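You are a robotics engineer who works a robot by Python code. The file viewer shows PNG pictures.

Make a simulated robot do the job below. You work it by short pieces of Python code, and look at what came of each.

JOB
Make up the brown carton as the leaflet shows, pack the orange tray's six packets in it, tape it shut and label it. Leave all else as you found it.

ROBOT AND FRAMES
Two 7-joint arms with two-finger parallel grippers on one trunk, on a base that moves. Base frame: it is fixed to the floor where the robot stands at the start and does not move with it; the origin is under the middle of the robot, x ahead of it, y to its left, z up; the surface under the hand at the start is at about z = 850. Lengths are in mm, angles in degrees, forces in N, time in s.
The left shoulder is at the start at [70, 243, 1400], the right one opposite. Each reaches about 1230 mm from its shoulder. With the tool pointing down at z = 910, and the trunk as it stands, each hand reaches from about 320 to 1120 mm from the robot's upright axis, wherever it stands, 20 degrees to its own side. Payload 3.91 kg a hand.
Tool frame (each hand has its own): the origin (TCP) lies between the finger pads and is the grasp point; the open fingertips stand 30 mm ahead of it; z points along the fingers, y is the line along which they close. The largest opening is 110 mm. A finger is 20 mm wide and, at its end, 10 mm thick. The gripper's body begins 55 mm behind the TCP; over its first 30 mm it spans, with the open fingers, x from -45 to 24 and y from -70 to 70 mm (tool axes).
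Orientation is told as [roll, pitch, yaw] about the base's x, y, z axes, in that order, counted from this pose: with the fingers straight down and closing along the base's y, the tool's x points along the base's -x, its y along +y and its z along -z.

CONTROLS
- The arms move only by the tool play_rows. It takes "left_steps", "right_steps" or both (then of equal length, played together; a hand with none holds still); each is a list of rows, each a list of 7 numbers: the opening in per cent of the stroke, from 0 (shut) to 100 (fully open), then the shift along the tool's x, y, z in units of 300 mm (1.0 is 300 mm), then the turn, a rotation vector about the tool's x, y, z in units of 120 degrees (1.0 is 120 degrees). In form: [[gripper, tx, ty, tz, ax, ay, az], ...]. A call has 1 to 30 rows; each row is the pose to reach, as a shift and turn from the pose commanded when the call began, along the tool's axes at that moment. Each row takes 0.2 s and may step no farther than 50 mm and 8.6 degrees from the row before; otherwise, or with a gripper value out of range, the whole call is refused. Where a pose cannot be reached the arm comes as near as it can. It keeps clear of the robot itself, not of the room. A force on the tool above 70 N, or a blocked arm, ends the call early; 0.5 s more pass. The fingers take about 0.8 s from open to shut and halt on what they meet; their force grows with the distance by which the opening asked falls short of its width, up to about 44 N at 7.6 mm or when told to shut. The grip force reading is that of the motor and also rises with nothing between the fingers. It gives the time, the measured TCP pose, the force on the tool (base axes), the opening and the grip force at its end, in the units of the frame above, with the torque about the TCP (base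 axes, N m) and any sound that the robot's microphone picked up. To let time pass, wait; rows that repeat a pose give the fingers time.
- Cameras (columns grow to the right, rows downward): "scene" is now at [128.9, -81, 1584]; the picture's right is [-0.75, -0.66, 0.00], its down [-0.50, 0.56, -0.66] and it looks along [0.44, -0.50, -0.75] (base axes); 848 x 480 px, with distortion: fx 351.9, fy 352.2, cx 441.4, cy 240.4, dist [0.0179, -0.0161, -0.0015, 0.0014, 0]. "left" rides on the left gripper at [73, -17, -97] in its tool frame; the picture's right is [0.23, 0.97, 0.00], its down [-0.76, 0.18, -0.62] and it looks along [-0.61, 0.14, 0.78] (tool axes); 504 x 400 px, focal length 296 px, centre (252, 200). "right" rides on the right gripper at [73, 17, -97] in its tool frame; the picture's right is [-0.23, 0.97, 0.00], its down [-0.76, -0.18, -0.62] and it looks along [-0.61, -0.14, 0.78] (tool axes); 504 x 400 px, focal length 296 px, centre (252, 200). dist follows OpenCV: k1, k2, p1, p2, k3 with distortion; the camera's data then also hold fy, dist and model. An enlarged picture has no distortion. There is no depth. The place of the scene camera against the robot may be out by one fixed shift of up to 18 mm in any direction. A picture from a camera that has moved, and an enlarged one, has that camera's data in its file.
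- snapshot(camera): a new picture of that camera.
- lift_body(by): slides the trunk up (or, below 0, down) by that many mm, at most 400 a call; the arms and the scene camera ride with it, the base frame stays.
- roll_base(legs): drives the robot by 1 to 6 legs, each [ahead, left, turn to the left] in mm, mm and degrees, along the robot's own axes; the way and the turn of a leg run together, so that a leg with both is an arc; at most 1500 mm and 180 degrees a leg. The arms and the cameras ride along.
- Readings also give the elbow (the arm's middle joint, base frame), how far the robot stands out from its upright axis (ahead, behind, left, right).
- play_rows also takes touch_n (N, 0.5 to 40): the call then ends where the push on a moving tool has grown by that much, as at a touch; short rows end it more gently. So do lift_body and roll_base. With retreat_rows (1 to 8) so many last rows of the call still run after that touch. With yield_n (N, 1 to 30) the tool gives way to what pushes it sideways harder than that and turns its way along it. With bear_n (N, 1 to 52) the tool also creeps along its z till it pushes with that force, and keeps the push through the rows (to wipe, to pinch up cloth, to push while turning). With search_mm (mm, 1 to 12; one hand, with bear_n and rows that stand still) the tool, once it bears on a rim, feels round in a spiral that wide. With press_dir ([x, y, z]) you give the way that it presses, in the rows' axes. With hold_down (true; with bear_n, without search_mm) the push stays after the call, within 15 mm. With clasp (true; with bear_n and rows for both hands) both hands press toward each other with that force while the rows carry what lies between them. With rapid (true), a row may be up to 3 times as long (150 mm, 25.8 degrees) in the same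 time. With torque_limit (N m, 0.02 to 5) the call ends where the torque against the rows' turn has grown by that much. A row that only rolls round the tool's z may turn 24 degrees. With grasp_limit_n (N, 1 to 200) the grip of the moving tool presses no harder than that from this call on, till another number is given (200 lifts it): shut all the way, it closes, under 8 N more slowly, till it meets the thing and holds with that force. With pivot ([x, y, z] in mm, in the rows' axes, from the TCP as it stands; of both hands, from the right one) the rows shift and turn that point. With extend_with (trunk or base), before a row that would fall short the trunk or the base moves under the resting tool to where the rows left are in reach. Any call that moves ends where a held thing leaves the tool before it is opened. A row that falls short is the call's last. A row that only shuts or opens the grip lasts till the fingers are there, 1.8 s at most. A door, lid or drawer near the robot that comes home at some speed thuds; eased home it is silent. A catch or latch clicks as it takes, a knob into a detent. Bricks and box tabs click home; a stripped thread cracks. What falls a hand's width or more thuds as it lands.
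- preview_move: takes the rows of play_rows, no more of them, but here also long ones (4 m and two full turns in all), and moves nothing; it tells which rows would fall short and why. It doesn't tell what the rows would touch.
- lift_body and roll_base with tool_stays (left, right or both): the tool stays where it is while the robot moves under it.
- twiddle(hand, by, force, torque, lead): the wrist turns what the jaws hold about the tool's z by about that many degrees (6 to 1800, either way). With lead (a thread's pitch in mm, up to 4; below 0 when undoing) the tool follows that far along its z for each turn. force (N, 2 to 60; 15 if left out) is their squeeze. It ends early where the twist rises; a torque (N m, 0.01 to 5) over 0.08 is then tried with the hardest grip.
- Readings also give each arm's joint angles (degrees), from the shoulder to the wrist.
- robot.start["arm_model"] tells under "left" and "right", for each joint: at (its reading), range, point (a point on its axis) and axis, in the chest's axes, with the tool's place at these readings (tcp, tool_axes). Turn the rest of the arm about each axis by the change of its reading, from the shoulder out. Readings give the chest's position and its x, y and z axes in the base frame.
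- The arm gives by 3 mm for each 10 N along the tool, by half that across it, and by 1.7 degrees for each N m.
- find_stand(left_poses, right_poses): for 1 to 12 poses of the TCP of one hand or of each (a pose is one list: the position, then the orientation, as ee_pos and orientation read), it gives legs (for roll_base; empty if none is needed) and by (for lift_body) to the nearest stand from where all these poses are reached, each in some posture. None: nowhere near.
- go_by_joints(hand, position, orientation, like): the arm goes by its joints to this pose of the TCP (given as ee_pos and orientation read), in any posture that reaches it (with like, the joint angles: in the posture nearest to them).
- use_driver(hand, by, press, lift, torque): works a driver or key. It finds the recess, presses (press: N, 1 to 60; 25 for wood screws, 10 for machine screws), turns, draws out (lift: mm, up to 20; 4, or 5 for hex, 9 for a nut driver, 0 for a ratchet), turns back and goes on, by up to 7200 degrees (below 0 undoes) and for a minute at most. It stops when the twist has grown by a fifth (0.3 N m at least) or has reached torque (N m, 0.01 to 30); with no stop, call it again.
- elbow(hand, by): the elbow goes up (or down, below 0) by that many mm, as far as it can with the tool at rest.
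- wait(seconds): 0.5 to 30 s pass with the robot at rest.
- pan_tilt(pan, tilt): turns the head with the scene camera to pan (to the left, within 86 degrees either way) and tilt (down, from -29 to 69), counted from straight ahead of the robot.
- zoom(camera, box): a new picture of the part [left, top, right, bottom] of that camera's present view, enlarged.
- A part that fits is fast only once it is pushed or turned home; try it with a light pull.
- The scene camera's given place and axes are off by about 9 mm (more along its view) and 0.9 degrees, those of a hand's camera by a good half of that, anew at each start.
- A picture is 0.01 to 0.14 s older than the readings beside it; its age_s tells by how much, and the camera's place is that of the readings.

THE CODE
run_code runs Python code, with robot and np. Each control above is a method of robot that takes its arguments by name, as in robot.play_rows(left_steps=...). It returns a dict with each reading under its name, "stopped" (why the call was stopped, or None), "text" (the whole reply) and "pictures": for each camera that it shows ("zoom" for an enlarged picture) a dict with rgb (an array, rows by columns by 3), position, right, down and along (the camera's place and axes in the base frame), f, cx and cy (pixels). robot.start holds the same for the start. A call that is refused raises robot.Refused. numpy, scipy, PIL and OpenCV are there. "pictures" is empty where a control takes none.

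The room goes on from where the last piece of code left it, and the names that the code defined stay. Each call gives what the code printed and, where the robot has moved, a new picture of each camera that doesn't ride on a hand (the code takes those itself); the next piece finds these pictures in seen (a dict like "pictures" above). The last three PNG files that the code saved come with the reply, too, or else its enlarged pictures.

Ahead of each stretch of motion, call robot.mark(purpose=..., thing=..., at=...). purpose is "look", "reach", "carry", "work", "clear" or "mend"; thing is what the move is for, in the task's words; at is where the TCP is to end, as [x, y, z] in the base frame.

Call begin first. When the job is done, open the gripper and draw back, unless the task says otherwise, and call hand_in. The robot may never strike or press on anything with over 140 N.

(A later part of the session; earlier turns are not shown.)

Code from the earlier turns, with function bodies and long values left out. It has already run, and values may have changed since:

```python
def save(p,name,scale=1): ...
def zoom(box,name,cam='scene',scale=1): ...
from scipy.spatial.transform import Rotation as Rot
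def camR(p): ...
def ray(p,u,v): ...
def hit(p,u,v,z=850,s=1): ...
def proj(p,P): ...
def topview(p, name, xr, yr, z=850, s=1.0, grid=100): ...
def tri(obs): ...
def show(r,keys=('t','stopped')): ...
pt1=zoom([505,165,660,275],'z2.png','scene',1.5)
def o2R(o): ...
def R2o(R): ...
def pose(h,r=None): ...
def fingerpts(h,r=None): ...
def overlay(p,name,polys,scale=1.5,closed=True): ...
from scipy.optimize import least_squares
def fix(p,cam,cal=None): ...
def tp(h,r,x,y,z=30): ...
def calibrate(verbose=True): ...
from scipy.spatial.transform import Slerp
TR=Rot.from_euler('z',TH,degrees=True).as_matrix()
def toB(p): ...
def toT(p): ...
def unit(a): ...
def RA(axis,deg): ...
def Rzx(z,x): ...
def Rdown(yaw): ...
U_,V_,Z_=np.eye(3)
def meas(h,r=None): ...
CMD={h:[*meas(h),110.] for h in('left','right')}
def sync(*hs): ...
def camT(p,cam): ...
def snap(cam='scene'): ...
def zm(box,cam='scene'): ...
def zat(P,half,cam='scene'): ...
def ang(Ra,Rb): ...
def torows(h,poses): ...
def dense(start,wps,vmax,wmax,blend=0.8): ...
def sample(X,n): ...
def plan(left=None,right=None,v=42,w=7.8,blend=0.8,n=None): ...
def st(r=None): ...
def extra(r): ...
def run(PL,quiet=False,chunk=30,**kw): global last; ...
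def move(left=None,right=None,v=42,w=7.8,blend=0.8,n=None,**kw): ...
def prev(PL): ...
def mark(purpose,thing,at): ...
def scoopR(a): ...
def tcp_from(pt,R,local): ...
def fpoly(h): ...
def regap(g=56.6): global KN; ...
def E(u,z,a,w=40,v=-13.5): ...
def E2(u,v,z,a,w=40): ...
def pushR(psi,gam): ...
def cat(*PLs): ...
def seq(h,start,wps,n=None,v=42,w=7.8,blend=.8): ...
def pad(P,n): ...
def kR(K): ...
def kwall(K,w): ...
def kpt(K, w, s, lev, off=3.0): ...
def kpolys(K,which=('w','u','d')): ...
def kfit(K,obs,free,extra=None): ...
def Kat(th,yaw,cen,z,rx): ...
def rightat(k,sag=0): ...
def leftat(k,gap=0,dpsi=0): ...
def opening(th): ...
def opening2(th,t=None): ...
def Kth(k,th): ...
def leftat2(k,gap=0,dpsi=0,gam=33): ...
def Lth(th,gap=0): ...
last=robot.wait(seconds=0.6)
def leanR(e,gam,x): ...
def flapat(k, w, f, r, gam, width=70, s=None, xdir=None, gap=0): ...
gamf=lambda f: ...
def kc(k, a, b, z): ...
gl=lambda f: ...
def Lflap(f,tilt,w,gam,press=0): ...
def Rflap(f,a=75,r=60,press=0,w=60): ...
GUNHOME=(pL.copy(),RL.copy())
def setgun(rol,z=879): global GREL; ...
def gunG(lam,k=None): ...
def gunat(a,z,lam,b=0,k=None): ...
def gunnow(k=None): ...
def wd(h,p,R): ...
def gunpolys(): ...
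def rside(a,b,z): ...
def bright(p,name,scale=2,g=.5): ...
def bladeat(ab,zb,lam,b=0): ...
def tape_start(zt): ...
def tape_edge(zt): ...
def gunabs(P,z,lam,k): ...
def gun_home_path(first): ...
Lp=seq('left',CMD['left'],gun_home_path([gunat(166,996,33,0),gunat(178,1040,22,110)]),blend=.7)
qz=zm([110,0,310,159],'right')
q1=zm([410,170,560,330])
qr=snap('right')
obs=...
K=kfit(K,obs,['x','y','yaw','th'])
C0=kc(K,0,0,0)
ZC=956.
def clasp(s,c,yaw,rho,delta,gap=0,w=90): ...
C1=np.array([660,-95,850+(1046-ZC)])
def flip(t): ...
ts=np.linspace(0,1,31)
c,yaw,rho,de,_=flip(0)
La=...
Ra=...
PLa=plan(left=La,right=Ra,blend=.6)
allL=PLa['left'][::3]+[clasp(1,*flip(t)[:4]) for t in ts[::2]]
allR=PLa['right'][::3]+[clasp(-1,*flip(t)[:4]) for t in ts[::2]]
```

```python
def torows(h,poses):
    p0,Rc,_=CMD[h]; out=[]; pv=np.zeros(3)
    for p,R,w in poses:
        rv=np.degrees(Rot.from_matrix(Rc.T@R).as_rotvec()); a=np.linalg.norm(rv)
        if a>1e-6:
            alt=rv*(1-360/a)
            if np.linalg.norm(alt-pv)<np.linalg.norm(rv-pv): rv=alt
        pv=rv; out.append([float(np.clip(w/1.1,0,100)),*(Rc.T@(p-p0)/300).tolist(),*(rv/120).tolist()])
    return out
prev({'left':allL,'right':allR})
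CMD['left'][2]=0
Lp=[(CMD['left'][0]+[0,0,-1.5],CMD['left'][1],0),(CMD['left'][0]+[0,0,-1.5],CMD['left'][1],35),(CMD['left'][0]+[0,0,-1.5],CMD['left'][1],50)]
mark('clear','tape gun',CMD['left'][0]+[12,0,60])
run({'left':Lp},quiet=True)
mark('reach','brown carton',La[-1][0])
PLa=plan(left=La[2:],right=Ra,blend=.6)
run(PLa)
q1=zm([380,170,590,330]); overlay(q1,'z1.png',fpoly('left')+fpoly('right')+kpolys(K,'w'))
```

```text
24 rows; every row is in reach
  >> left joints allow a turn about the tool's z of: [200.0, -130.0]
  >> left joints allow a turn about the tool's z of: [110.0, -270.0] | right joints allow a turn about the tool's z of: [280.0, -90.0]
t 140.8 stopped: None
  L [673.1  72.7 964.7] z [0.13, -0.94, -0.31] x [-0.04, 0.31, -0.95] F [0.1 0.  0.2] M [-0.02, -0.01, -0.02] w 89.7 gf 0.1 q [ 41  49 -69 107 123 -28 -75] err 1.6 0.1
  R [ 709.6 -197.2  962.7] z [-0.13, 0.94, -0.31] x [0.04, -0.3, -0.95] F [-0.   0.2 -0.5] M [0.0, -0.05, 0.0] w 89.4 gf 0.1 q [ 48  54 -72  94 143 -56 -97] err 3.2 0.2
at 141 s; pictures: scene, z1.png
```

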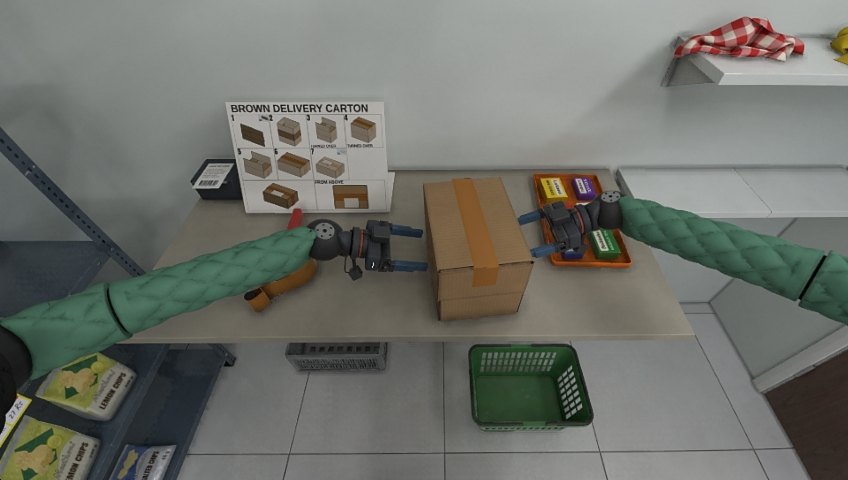

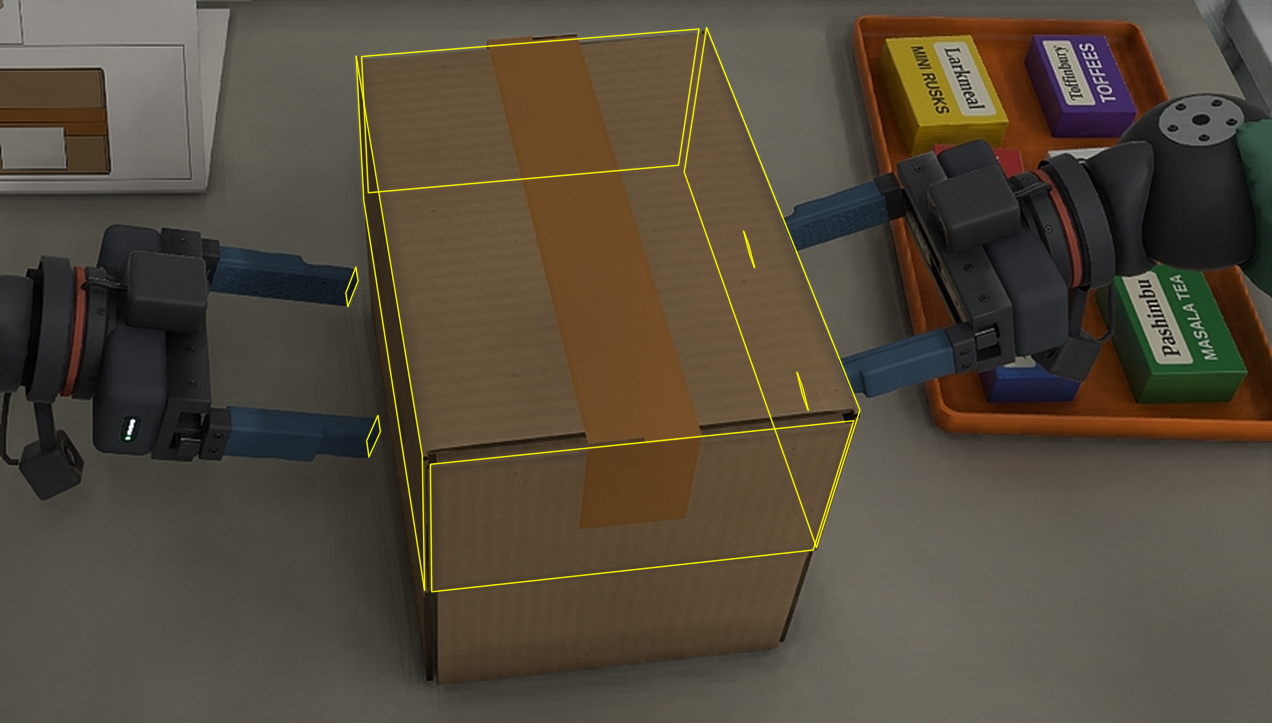

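```python
sync()
c,yaw,rho,de,_=flip(0)
run({'left':[clasp(1,c,yaw,0,de,g) for g in(5,1,-1.5,-3.5,-3.5)],'right':[clasp(-1,c,yaw,0,de,g) for g in(5,1,-1.5,-3.5,-3.5)]})
ts=np.linspace(0,1,31)[1:]
PLf={'left':[clasp(1,*flip(t)[:4],-3.5) for t in ts],'right':[clasp(-1,*flip(t)[:4],-3.5) for t in ts]}
print(max(ang(a_[1],b_[1]) for a_,b_ in zip(PLf['left'],PLf['left'][1:])),max(ang(a_[1],b_[1]) for a_,b_ in zip(PLf['right'],PLf['right'][1:])))
prev(PLf)
```

```text
>> left joints allow a turn about the tool's z of: [110.0, -270.0] | right joints allow a turn about the tool's z of: [280.0, -90.0]
t 142.0 stopped: None
  L [677.2  60.  965.1] z [0.13, -0.94, -0.31] x [-0.04, 0.31, -0.95] F [-1.9 13.9 -0.1] M [0.01, 0.01, -0.13] w 89.7 gf 0.1 q [ 42  48 -70 106 122 -28 -73] err 2.9 0.1
  R [ 710.6 -186.1  965.2] z [-0.13, 0.94, -0.32] x [0.05, -0.31, -0.95] F [  1.5 -14.2  -0.5] M [-0.0, 0.03, 0.09] w 89.4 gf 0.4 q [ 48  53 -72  94 142 -54 -96] err 4.5 0.5
7.830480757747268 7.9148625136090365
30 rows; every row is in reach
at 142 s; pictures: scene
```

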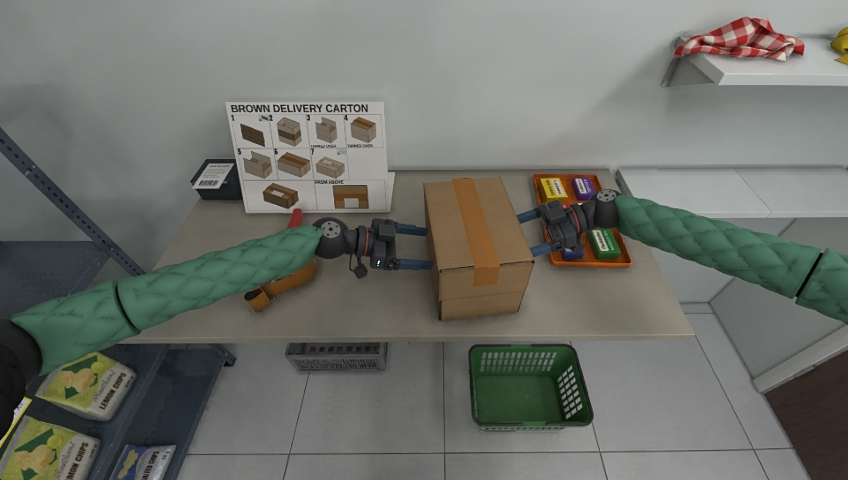

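```python
mark('carry','brown carton',PLf['right'][-1][0])
r=run({h:P[:15] for h,P in PLf.items()},clasp=True,bear_n=14)
fl,fr=np.array(r['left_ft_force'])@TR,np.array(r['right_ft_force'])@TR
if not r['stopped'] and fl[1]>8 and fr[1]<-8:
    r=run({h:P[15:] for h,P in PLf.items()},clasp=True,bear_n=14)
q1=zm([380,150,600,340]); save(q1,'z1.png',1.5)
```

```text
>> left joints allow a turn about the tool's z of: [190.0, -190.0] | right joints allow a turn about the tool's z of: [190.0, -190.0]
t 145.5 stopped: None
  L [ 668.9   43.  1033.3] z [0.07, -1.0, -0.0] x [-1.0, -0.07, 0.0] F [-0.2 13.3 -2.4] M [0.1, 0.01, -0.02] w 89.7 gf 0.1 q [ 42  48 -69 107 156 -32 -13] err 2.7 0.3
  R [ 685.7 -203.6 1034.1] z [-0.06, 1.0, 0.0] x [-1.0, -0.06, -0.0] F [  0.9 -13.9   0.9] M [0.17, 0.06, 0.06] w 89.6 gf 0.3 q [ 45  58 -70  99 165 -54 -19] err 6.0 0.4
  >> left joints allow a turn about the tool's z of: [280.0, -100.0] | right joints allow a turn about the tool's z of: [100.0, -270.0]
t 149.0 stopped: None
  L [660.9  28.8 959.1] z [-0.01, -0.95, -0.31] x [-0.0, -0.31, 0.95] F [-0.2 13.7 -0.5] M [0.03, -0.03, -0.29] w 89.8 gf 0.4 q [  68   46 -104  105  164  -23   72] err 2.8 0.4
  R [ 661.8 -220.1  958.8] z [0.01, 0.95, -0.31] x [-0.0, 0.31, 0.95] F [  0.9 -12.8  -0.8] M [0.01, 0.03, 0.06] w 89.0 gf 0.4 q [ 56  62 -89 103 156 -41  73] err 4.4 0.4
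at 149 s; pictures: scene, z1.png
```

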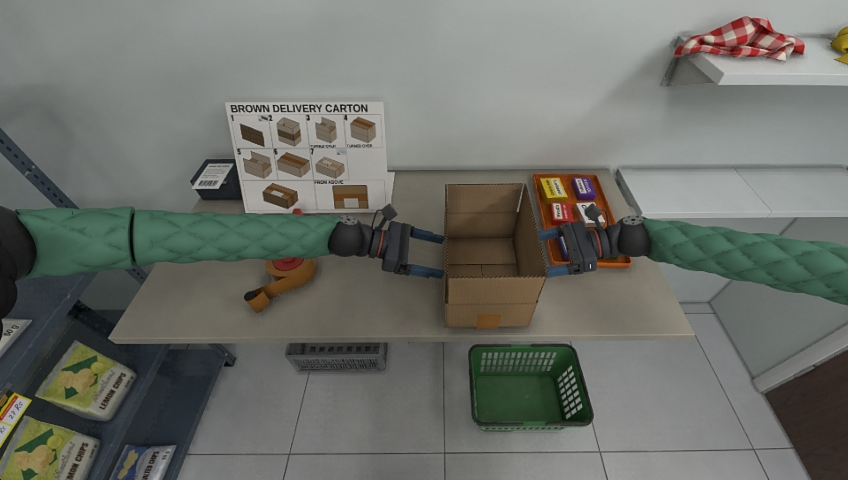

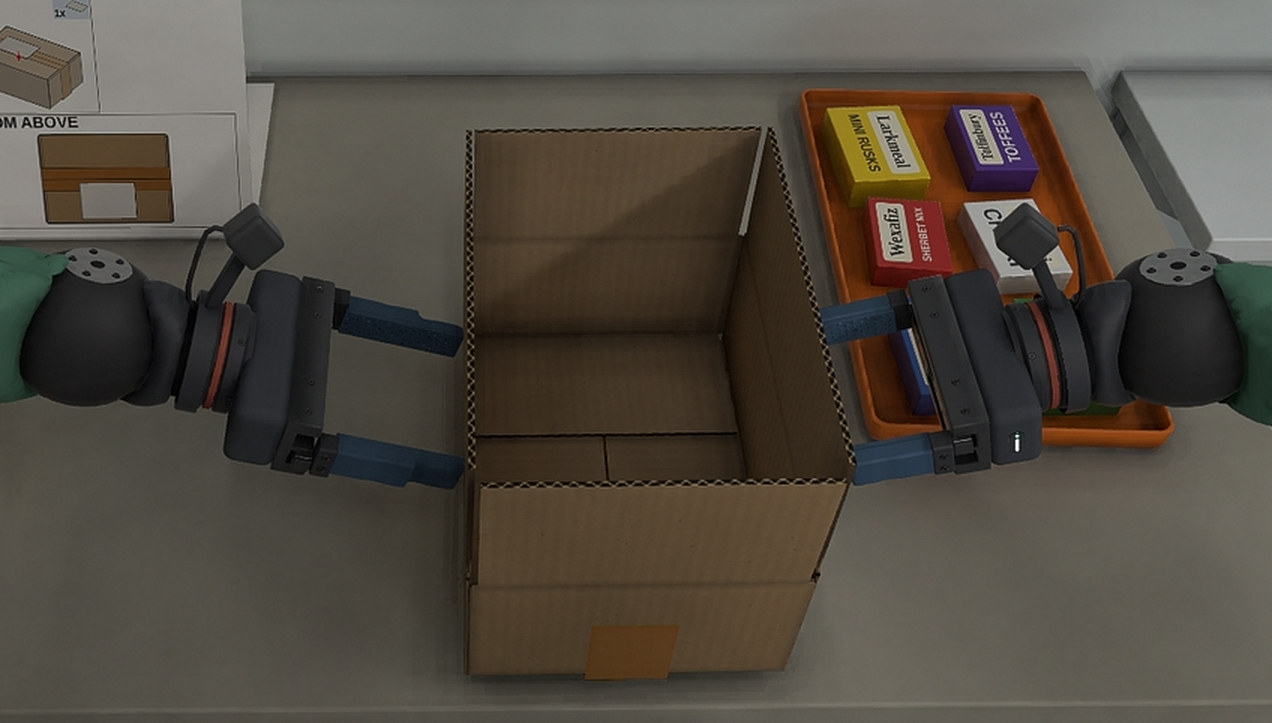

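```python
def dn(dz): return {h:[(CMD[h][0]+[0,0,-d],CMD[h][1],CMD[h][2]) for d in dz] for h in CMD}
run(dn([4,7,9.5,11,11]),clasp=True,bear_n=12)
pt1T=camT(pt1,'scene')
PK={'yellow':dict(top=[(353,86),(479,81),(532,207),(402,213)],bot=[(523,245),(391,257)]),
'purple':dict(top=[(570,81),(673,81),(720,193),(609,193)],bot=[(706,229),(597,229)]),
'red':dict(top=[(424,240),(548,248),(571,369),(437,360)],bot=[(559,401),(429,392)]),
'white':dict(top=[(590,250),(709,242),(778,368),(652,377)],bot=[(764,400),(641,408)]),
'blue':dict(top=[(464,412),(582,411),(641,577),(514,580)],bot=[(626,614),(502,616)]),
'green':dict(top=[(679,414),(808,413),(880,571),(741,574)],bot=[(856,614),(720,616)])}
def boxfit(pics,x0,z0=852.5):
    def corners(x):
        R=RA(Z_,x[2]); return [np.array([x[0],x[1],0])+R@[a*x[3]/2,b*x[4]/2,0] for a,b in((1,1),(1,-1),(-1,-1),(-1,1))]
    def f(x):
        c=corners(x); out=[]
        for p,s,obs in pics:
            for i,top,uv in obs:
                X=c[i]+[0,0,z0+x[5]*top]; out.append((proj(p,X)[0]-((np.array(uv)+.5)/s-.5))/p['f']*np.linalg.norm(X-p['position']))
        return np.concatenate(out)
    o=least_squares(f,x0,loss='soft_l1'); return o.x,np.abs(o.fun).max()
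for n_,d_ in PK.items():
    ob=[(i,1,uv) for i,uv in enumerate(d_['top'])]+[(2,0,d_['bot'][0]),(3,0,d_['bot'][1])]
    c=np.mean([hit(pt1T,*uv,880,1.5) for uv in d_['top']],0)
    d_['x'],e=boxfit([(pt1T,1.5,ob)],[c[0],c[1],0,100,60,28]); print(n_,d_['x'],round(e,1))
print([hit(pt1T,*uv,868,1.5) for uv in[(312,57),(720,62),(950,640),(432,632)]])
```

```text
>> left joints allow a turn about the tool's z of: [280.0, -100.0] | right joints allow a turn about the tool's z of: [100.0, -270.0]
t 150.4 stopped: None
  L [661.   28.3 948.6] z [-0.0, -0.95, -0.31] x [-0.0, -0.31, 0.95] F [-1.8 11.8  0.4] M [-0.03, -0.2, -0.31] w 89.8 gf 0.9 q [  66   46 -103  104  164  -24   71] err 2.4 0.4
  R [ 661.6 -221.7  949. ] z [0.01, 0.95, -0.31] x [-0.01, 0.31, 0.95] F [ -0.3 -12.3   1.8] M [0.05, -0.21, -0.03] w 89.0 gf 0.3 q [ 55  61 -88 102 156 -41  72] err 5.8 0.8
yellow [ 986.7 -336.     3.5   90.1   60.5   24. ] 2.0
purple [ 995.5 -431.8   -0.9   80.5   49.6   21.6] 0.6
red [ 886.7 -339.1   -6.6   75.8   54.8   19.4] 0.9
white [ 883.5 -419.5    4.8   79.3   54.4   18.9] 0.5
blue [ 774.1 -335.     0.4   89.6   49.1   22.3] 0.6
green [ 771.  -423.4    0.6   84.8   53.7   26.2] 0.3
[array([1063.3, -291.1,  868. ]), array([1057.6, -487.6,  868. ]), array([ 703.7, -472.9,  868. ]), array([ 708.8, -275.6,  868. ])]
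at 150 s; pictures: scene
```

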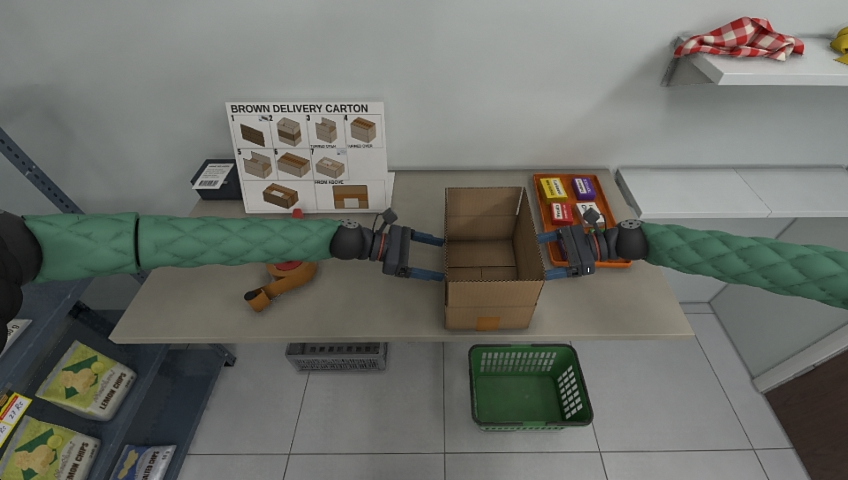

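```python
sync()
pl,Rl,_=CMD['left']; pr_,Rr_,_=CMD['right']
xy=PK['yellow']['x']; Ry=Rdown(-90+xy[2])
PL=plan(left=[(pl+[0,25,3],),(pl+[0,70,40],)],right=[(pr_+[0,-25,5],),(pr_+[60,-85,55],Slerp([0,1],Rot.from_matrix([Rr_,Ry]))(.35).as_matrix()),([950,-336,985],Ry,101),([xy[0],xy[1],935],Ry,101)],blend=.6)
PL['left']=pad(seq('left',CMD['left'],[(pl+[0,25,3],),(pl+[0,70,40],)],blend=.6),len(PL['right']))
prev(PL)
mark('reach','yellow packet',[xy[0],xy[1],888])
run(PL)
def pkpoly(x,z0=852.5):
    R=RA(Z_,x[2]); return np.array([np.array([x[0],x[1],z0+x[5]])+R@[a*x[3]/2,b*x[4]/2,0] for a,b in((1,1),(1,-1),(-1,-1),(-1,1))])
qr=snap('right'); overlay(qr,'r.png',[pkpoly(d['x']) for d in PK.values()],2)
q1=zm([400,160,660,345]); save(q1,'z1.png',1.5)
```

```text
13 rows; every row is in reach
  >> left joints allow a turn about the tool's z of: [280.0, -100.0] | right joints allow a turn about the tool's z of: [60.0, -280.0]
t 154.2 stopped: None
  L [660.9  96.1 987.8] z [0.0, -0.95, -0.31] x [0.0, -0.31, 0.95] F [-0.7  0.5  0.2] M [0.0, 0.0, -0.03] w 89.7 gf 0.0 q [ 58  53 -89 107 147 -31  86] err 2.3 0.7
  R [ 987.3 -328.   933.3] z [-0.01, -0.0, -1.0] x [-0.07, 1.0, 0.0] F [-0.4 -0.1 -0.3] M [-0.01, 0.02, 0.01] w 100.3 gf 0.0 q [  81   32 -106   58   95  -68  112] err 8.2 0.4
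at 154 s; pictures: scene, r.png, z1.png
```

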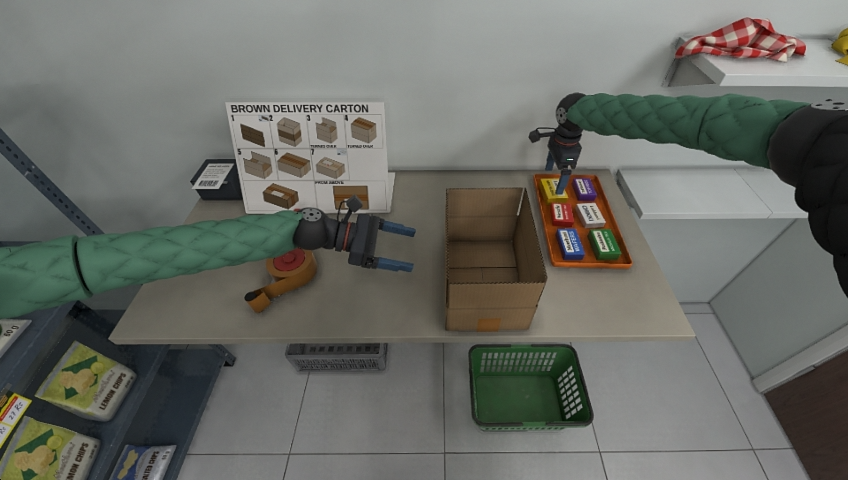

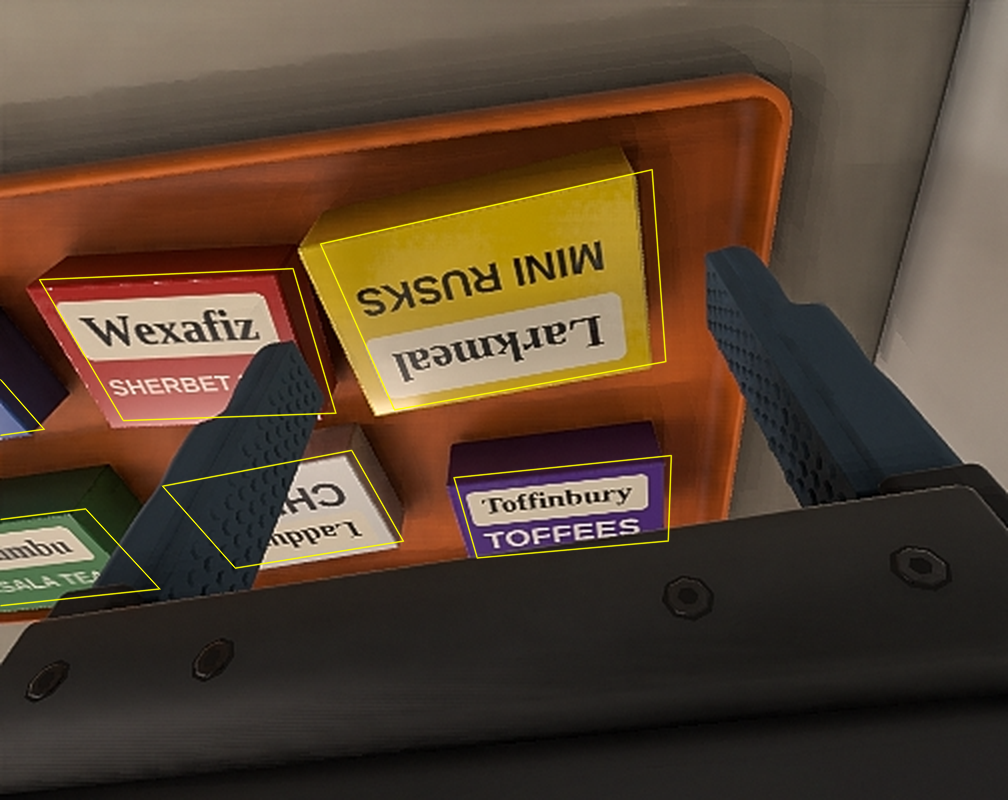

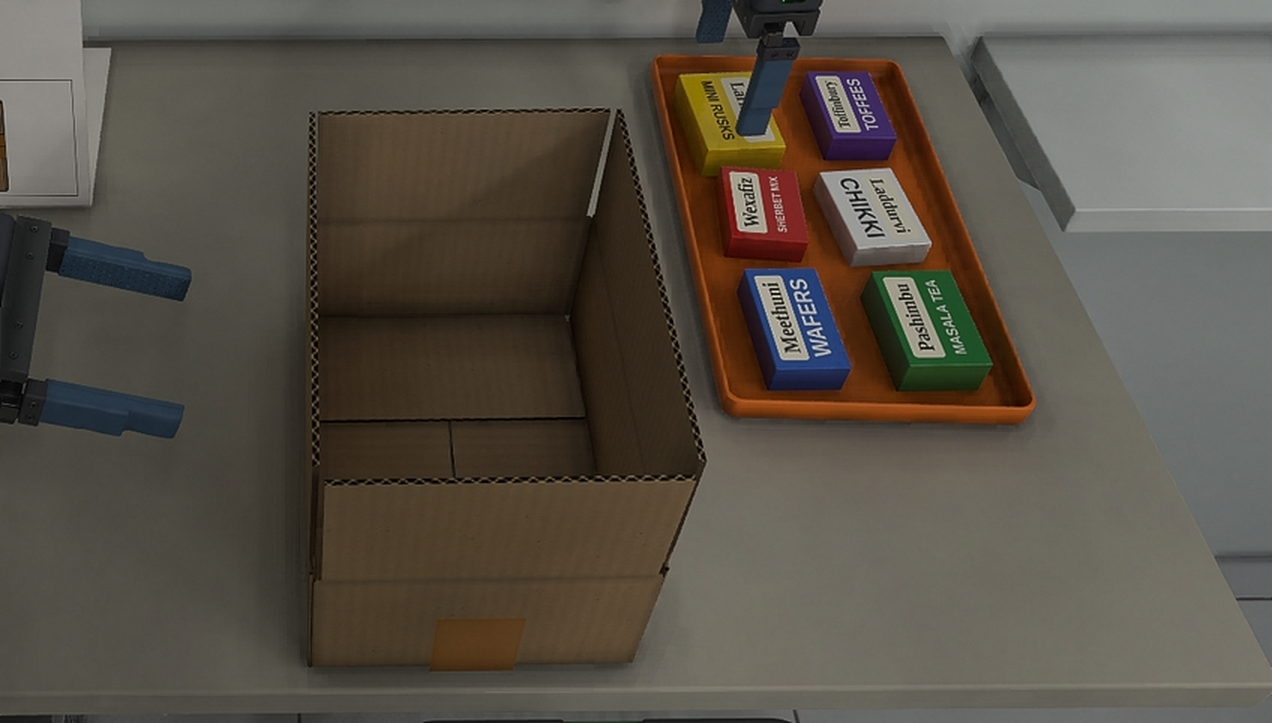

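```python
RO={'yellow':[(3,1,(300,248)),(0,1,(637,175)),(1,1,(652,366)),(2,1,(374,415)),(0,0,(624,148)),(3,0,(322,213))],
'red':[(3,1,(27,286)),(0,1,(279,271)),(1,1,(320,419)),(2,1,(112,427))],
'purple':[(3,1,(447,479)),(0,1,(664,456)),(0,0,(654,423)),(3,0,(452,446))],
'white':[(0,1,(345,452)),(1,1,(397,545)),(0,0,(358,425))],'green':[(0,1,(70,513)),(0,0,(107,466))],'blue':[]}
for z0 in (852.5,855,857):
  print(z0)
  for n_,d_ in PK.items():
    ob=[(i,1,uv) for i,uv in enumerate(d_['top'])]+[(2,0,d_['bot'][0]),(3,0,d_['bot'][1])]
    x,e=boxfit([(pt1T,1.5,ob),(qr,2,RO[n_])],d_['x'],z0); print('  ',n_,x,round(e,1))
    d_[z0]=x
K2=dict(K); K2.update(x=790,y=-185,z=905.5,yaw=0,th=91,uAB=0,uBC=0,uCD=0,uDA=0,dAB=90,dBC=90,dCD=90,dDA=90)
obs=[(q1,(318,114),1.5,('AB',3,2,0)),(q1,(610,112),1.5,('AB',-3,2,0)),(q1,(325,486),1.5,('CD',-3,2)),(q1,(694,480),1.5,('CD',3,2)),(q1,(314,582),1.5,('CD',-.01,1)),(q1,(666,576),1.5,('CD',0,1)),(q1,(313,665),1.5,('CD',-.01,-1)),(q1,(632,661),1.5,('CD',0,-1)),
(q1,(313,112),1.5,('DA',-3,2,1.5)),(q1,(316,465),1.5,('DA',3,2,1.5)),(q1,(619,109),1.5,('BC',3,2,1.5)),(q1,(702,461),1.5,('BC',-3,2,1.5)),(q1,(569,315),1.5,('AB',-.01,-1,0))]
K=kfit(K2,obs,['x','y','yaw','th','uAB','uBC','uCD','uDA']); print(kc(K,0,0,0))
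```

```text
852.5
   yellow [ 982.4 -334.8    3.1   90.2   59.3   27.6] 4.2
   purple [ 993.9 -431.2   -0.6   79.9   49.2   22.7] 3.0
   red [ 884.2 -338.4   -6.4   74.1   54.5   22.3] 1.5
   white [ 882.4 -419.2    4.8   78.2   54.1   20.1] 3.3
   blue [ 774.1 -335.     0.4   89.6   49.1   22.3] 0.6
   green [ 768.7 -422.2    1.3   82.4   53.4   28.6] 3.5
855
   yellow [ 982.2 -334.6    3.1   90.2   59.4   25.3] 2.4
   purple [ 993.2 -430.7   -0.9   80.2   49.2   20.8] 1.7
   red [ 884.  -338.3   -6.5   74.6   54.4   19.7] 1.4
   white [ 881.6 -418.5    4.4   79.6   54.    18.3] 1.8
   blue [ 771.9 -333.8    0.4   89.3   48.9   22.2] 0.6
   green [ 768.3 -421.7    0.7   83.8   53.3   26.7] 1.5
857
   yellow [ 982.2 -334.4    3.    90.    59.5   23.5] 2.4
   purple [ 992.9 -430.3   -1.1   80.2   49.3   19.2] 2.1
   red [ 883.9 -338.2   -6.6   74.8   54.4   17.7] 1.7
   white [ 881.  -418.     4.    80.8   53.9   16.8] 1.3
   blue [ 770.2 -332.9    0.4   89.    48.8   22.2] 0.6
   green [ 767.9 -421.2    0.3   85.1   53.2   25.2] 0.7
{'x': np.float64(791.9), 'y': np.float64(-186.6), 'yaw': np.float64(-0.2), 'th': np.float64(91.0), 'uAB': np.float64(2.0), 'uBC': np.float64(0.9), 'uCD': np.float64(-1.6), 'uDA': np.float64(1.0)}
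res [-0.3  0.3  1.5 -0.5 -0.7 -0.3  2.1  0.1  0.4 -1.7 -0.4 -1.2 -0.2  2.2 -1.2  1.8 -0.4 -1.   0.4  0.7 -0.3 -1.2  0.3  0.1  0.1  0.6]
[660.5 -95.9   0. ]
at 154 s; pictures: none, as the robot has not moved
```

```python
for d_ in PK.values(): d_['x']=(d_[855]+d_[857])/2
def pick_pose(name,side,near_gap,far_gap,off=0,z=894):
    x=PK[name]['x']; Y=RA(Z_,x[2]); c=np.array([x[0],x[1],z])+Y@[(far_gap-near_gap)/2,off,0]
    return c,Rdown(side*90+x[2]),x[3]+near_gap+far_gap
def grab(name,c,R,w):
    sync('right')
    move(right=[(c+[0,0,22],R,w),(c,R,w)],v=14,blend=.3,quiet=True)
    p=meas('right')[0]; print('at',p-c,'F',np.array(last['right_ft_force']))
    run({'right':[(c,R,PK[name]['x'][3]-10)]},grasp_limit_n=14,quiet=True)
    if last['right_gripper_force']<10: run({'right':[(c,R,PK[name]['x'][3]-10)]*2},quiet=True)
    print('grip',last['right_grip_width'],last['right_gripper_force'])
def carry(name,a,floor,yaw,off=0,z=894):
    c,R,w=CMD['right']; Rp=Rdown(yaw+K['yaw']); tgt=kc(K,a,0,floor+z-856)+Rp@[off,0,0]
    sl=Slerp([0,1],Rot.from_matrix([R,Rp])); top=np.array([tgt[0],tgt[1],1108.])
    dist=np.linalg.norm((top-c)[:2]); t=max(.12,(dist-215)/dist)
    via=c+(top-c)*t; via[2]=1100
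    mark('carry',name+' packet',tgt)
    PL=plan(right=[(c+[0,0,55],),(via,sl(.5).as_matrix()),(top+[0,0,6],Rp),(tgt+[0,0,45],Rp)],blend=.7)
    return PL,tgt,Rp
c,R,w=pick_pose('yellow',-1,2.4,5.6,-5)
grab('yellow',c,R,w)
PL,tgt,Rp=carry('yellow',63,856,0,-5); prev(PL); print([np.round(p[0]).astype(int).tolist() for p in PL['right']])
save(snap('right'),'r.png',2)
```

```text
>> right joints allow a turn about the tool's z of: [60.0, -280.0]
at [ 0.5 -0.6  0.7] F [-0.3  0.2 -0.1]
  >> right joints allow a turn about the tool's z of: [60.0, -280.0]
grip 88.8 11.4
19 rows; every row is in reach
[[984, -339, 910], [981, -336, 941], [969, -325, 971], [953, -309, 997], [935, -293, 1023], [918, -277, 1048], [901, -261, 1074], [882, -242, 1094], [858, -219, 1102], [831, -194, 1105], [805, -169, 1107], [778, -143, 1110], [752, -119, 1111], [734, -101, 1100], [729, -96, 1069], [729, -96, 1029], [729, -96, 990], [729, -96, 956], [729, -96, 939]]
at 157 s; pictures: scene, r.png
```

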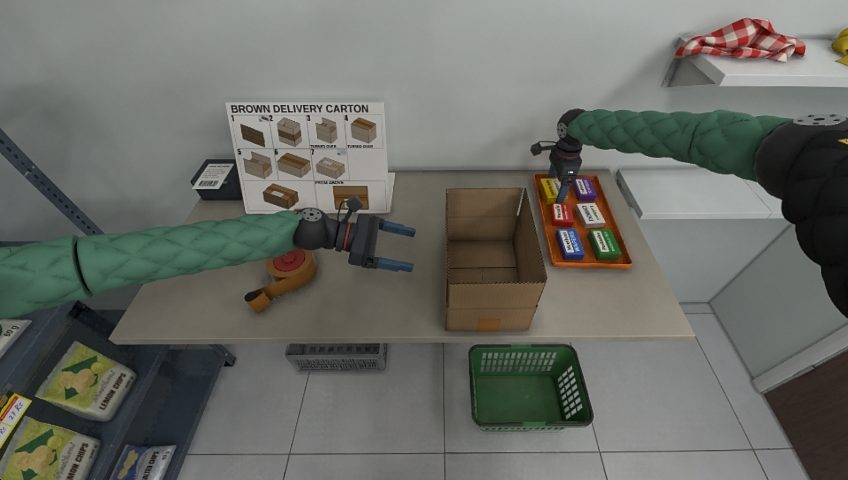

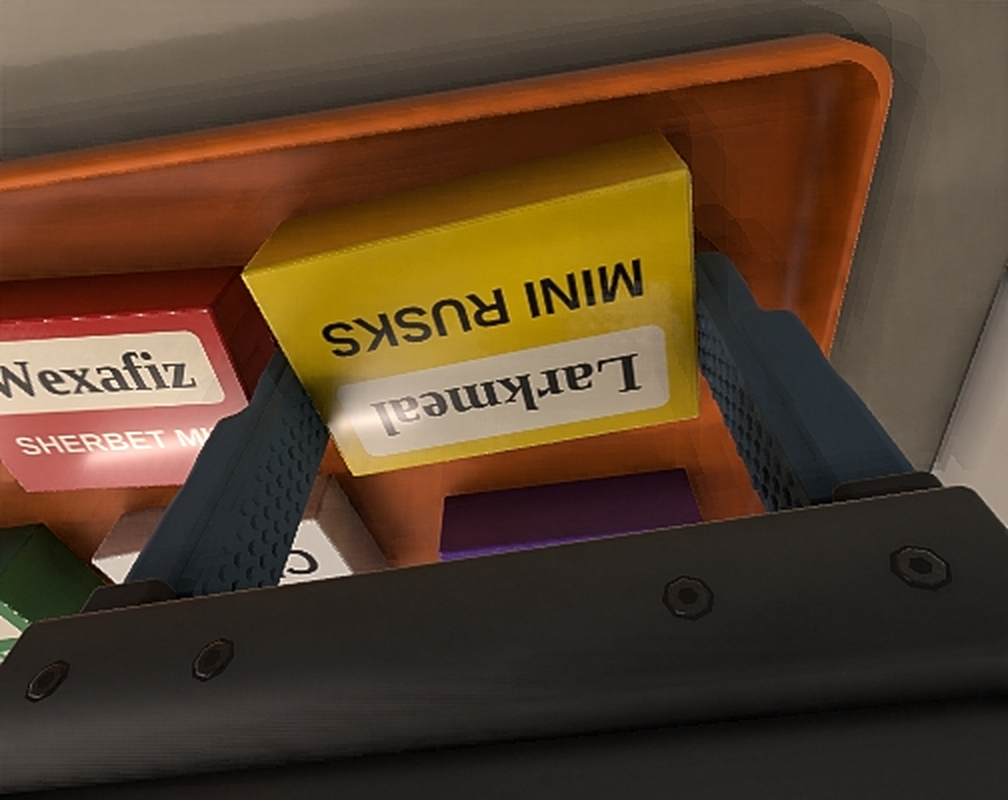

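```python
def put(name,PL,tgt,Rp):
    r=run(PL,quiet=True)
    if r['stopped']: return False
    p=meas('right')[0]; print('above',p-tgt,'F',np.array(last['right_ft_force']),'w',last['right_grip_width']); sync('right')
    move(right=[(tgt+[0,0,10],Rp),(tgt+[0,0,.5],Rp)],v=16,blend=.3,quiet=True)
    print('down',meas('right')[0]-tgt,'F',np.array(last['right_ft_force'])); return True
put('yellow',PL,tgt,Rp)
save(snap('right'),'r.png',2)
```

```text
>> right joints allow a turn about the tool's z of: [100.0, -240.0]
above [-0.2  1.4 43.4] F [-0.1  0.  -0.3] w 88.7
  >> right joints allow a turn about the tool's z of: [100.0, -240.0]
down [-0.4  1.4  2.3] F [-0.6  0.8  2.5]
at 163 s; pictures: scene, r.png
```

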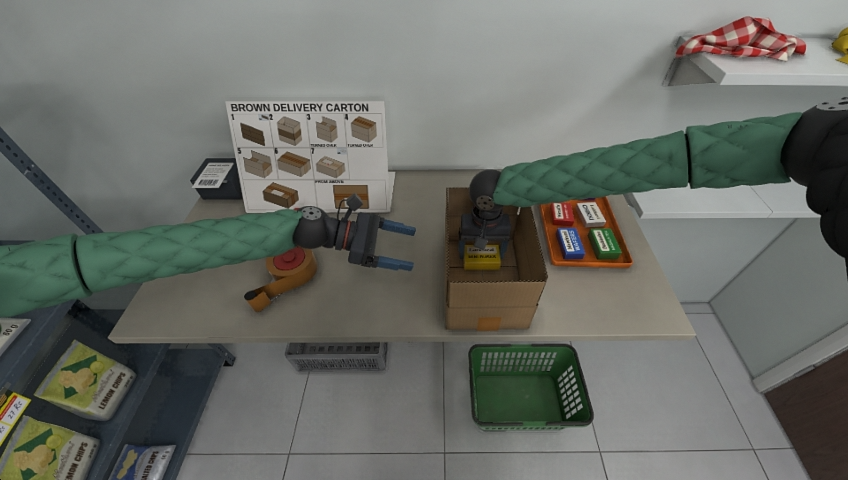

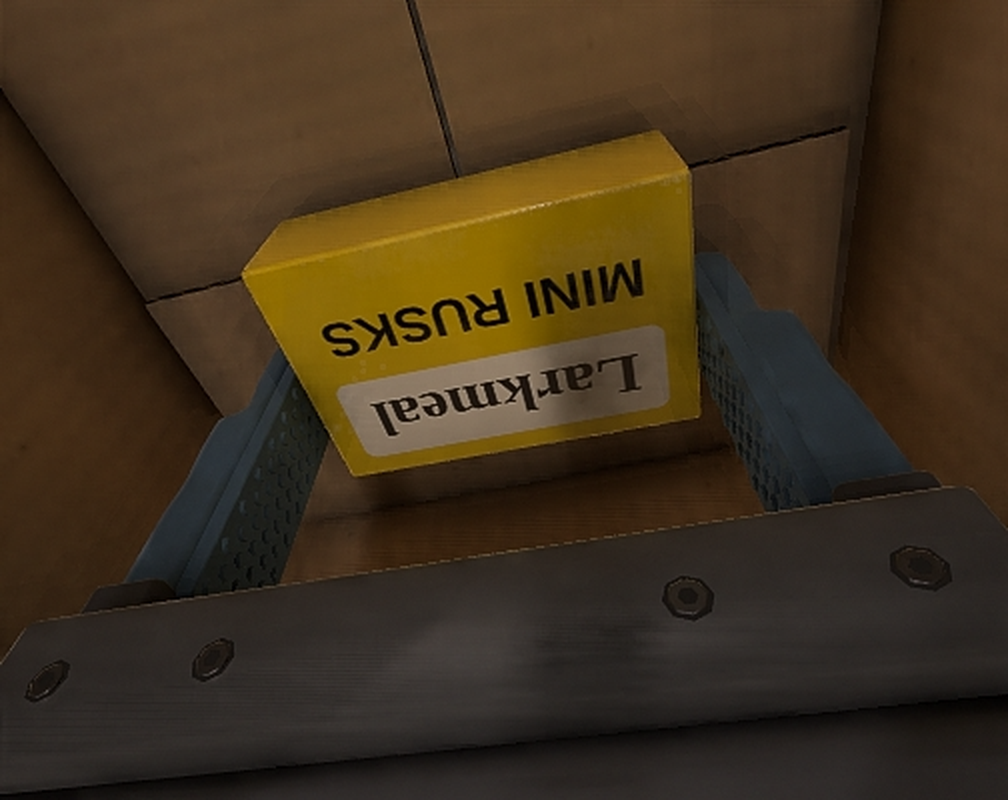

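```python
def goto_next(name,side,ng,fg,off=0,z=894,wopen=None):
    c,R,w=pick_pose(name,side,ng,fg,off,z); p0,R0_,_=CMD['right']; wo=wopen or min(last['right_grip_width']+12,102)
    sl=Slerp([0,1],Rot.from_matrix([R0_,R])); top=np.array([p0[0],p0[1],1100.])
    dist=np.linalg.norm((c-top)[:2]); t=min(.88,190/dist); via=top+(c-top)*t; via[2]=1092
    first=[(p0,R0_,wo)]*2
    rest=seq('right',(p0,R0_,wo),[(top,),(via,sl(.55).as_matrix(),w),(c+[0,0,70],R,w),(c+[0,0,42],R,w)],blend=.7)
    PL={'right':first+rest}; txt=robot.preview_move(right_steps=torows('right',PL['right'][:30]))['text']; print(len(PL['right']),txt)
    if 'every row' not in txt: return None
    mark('reach',name+' packet',c); run(PL,quiet=True)
    q=snap('right'); overlay(q,'r.png',[pkpoly(d['x'],856) for d in PK.values()],2)
    return c,R,w
nx=goto_next('green',-1,2.6,7)
st()
```

```text
21 every row is in reach
  >> right joints allow a turn about the tool's z of: [40.0, -300.0]
t 168.2 stopped: None
  L [660.2  94.4 987.6] z [0.0, -0.95, -0.31] x [0.0, -0.31, 0.95] F [-0.9 -0.2  0.1] M [0.01, -0.01, 0.0] w 89.7 gf 0.0 q [ 58  53 -88 107 147 -31  86] err 4.1 0.6
  R [ 770.  -423.5  935.2] z [-0.0, -0.01, -1.0] x [-0.01, 1.0, -0.01] F [ 0.2 -0.2  0.8] M [-0.01, 0.04, -0.03] w 94.7 gf 0.1 q [  84   57 -112   94   84  -64  129] err 2.2 0.3
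at 168 s; pictures: scene, r.png
```

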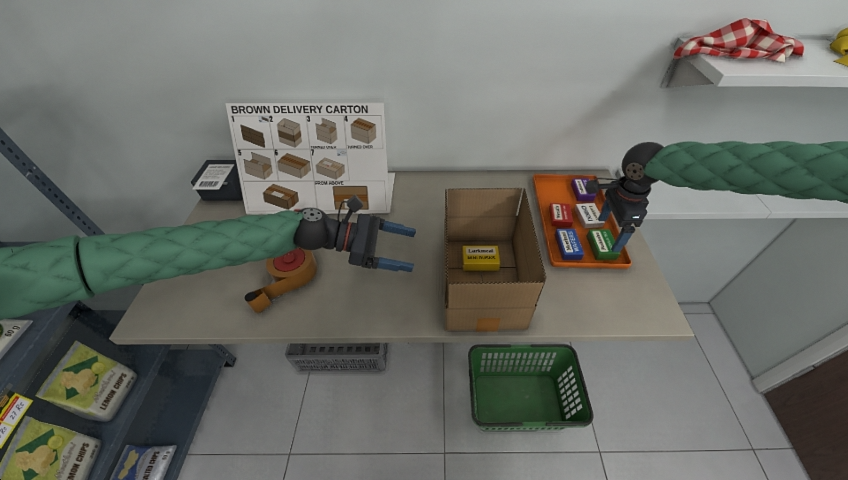

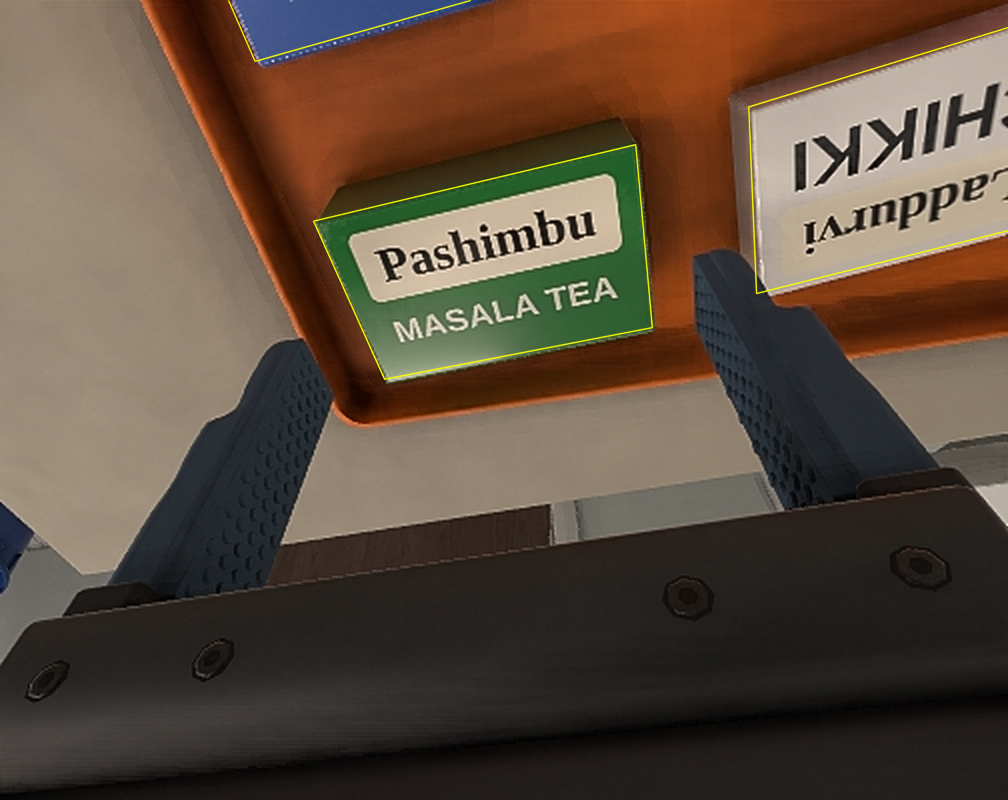

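```python
print(nx)
print(K)
p=snap('scene'); save(p,'s.png',2)
p=snap('right'); save(p,'r.png',2)
```

```text
(array([ 770.3, -421.4,  894. ]), array([[-0.,  1.,  0.],
       [ 1.,  0.,  0.],
       [ 0.,  0., -1.]]), np.float64(94.08142869381801))
{'x': np.float64(791.8831846871029), 'y': np.float64(-186.63801231749045), 'z': 905.5, 'rx': 0, 'ry': 0, 'yaw': np.float64(-0.2215292458088631), 'th': np.float64(91.02354183173696), 'L': np.float64(260.1599771872847), 'W': np.float64(180.39652959891046), 'H': np.float64(101.82437647823008), 'F': np.float64(88.27318212594507), 'uBC': np.float64(0.9333168372565394), 'dBC': 90, 'uAB': np.float64(2.0453602673245066), 'dAB': 90, 'uDA': np.float64(0.9871879777702973), 'dDA': 90, 'uCD': np.float64(-1.6377152470147367), 'dCD': 90}
at 168 s; pictures: s.png, r.png
```

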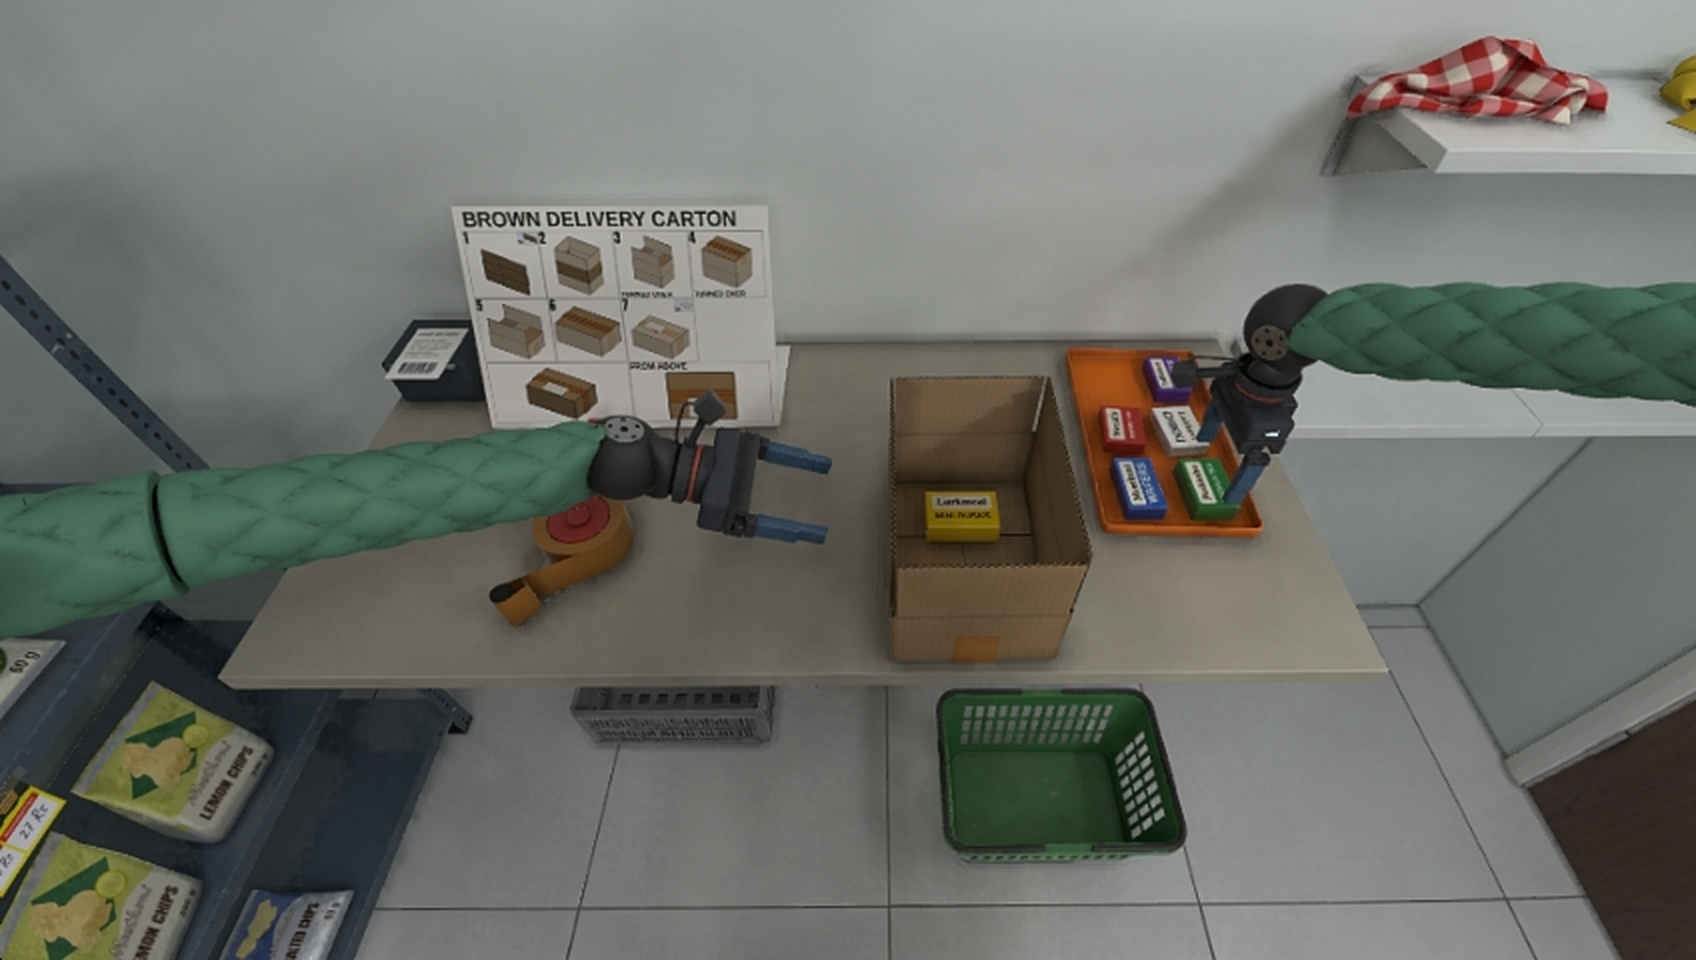

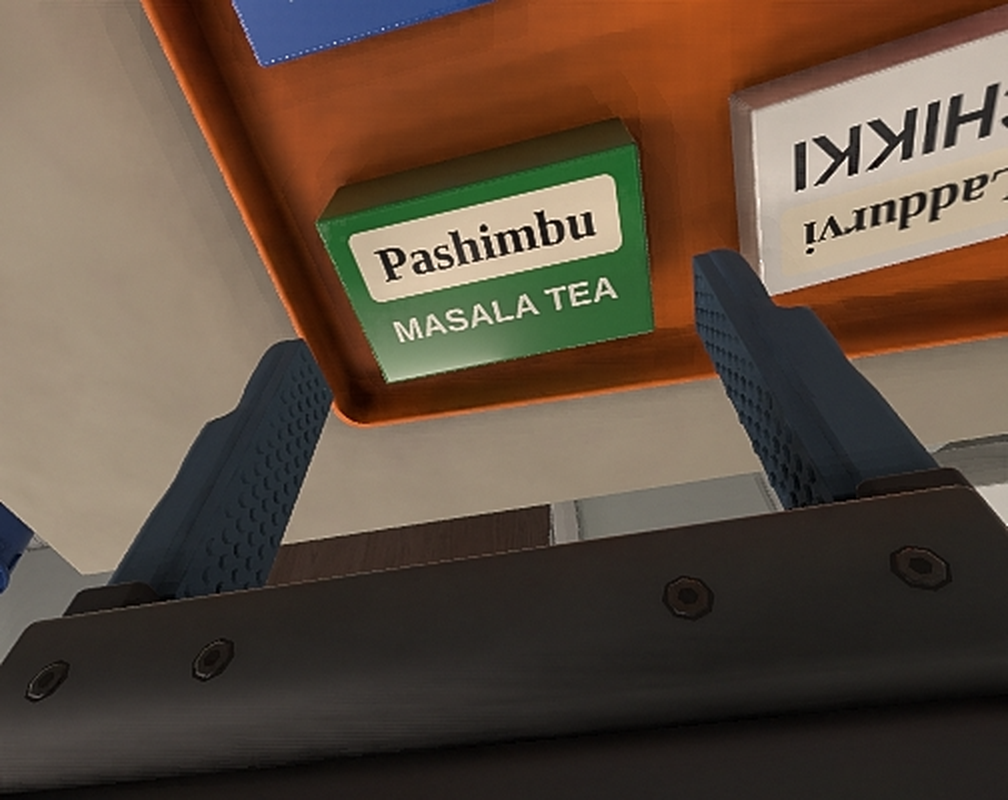

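```python
mark('reach','green packet',nx[0])
grab('green',*nx)
p=snap('right'); save(p,'r.png',2)
PL,tgt,Rp=carry('green',1,855,0); print(len(PL['right'])); prev(PL)
```

```text
>> right joints allow a turn about the tool's z of: [40.0, -300.0]
at [-0.4  0.5  0.1] F [ 0.3 -0.1  0. ]
  >> right joints allow a turn about the tool's z of: [40.0, -300.0]
grip 84.7 12.9
19
19 rows; every row is in reach
at 171 s; pictures: scene, r.png
```

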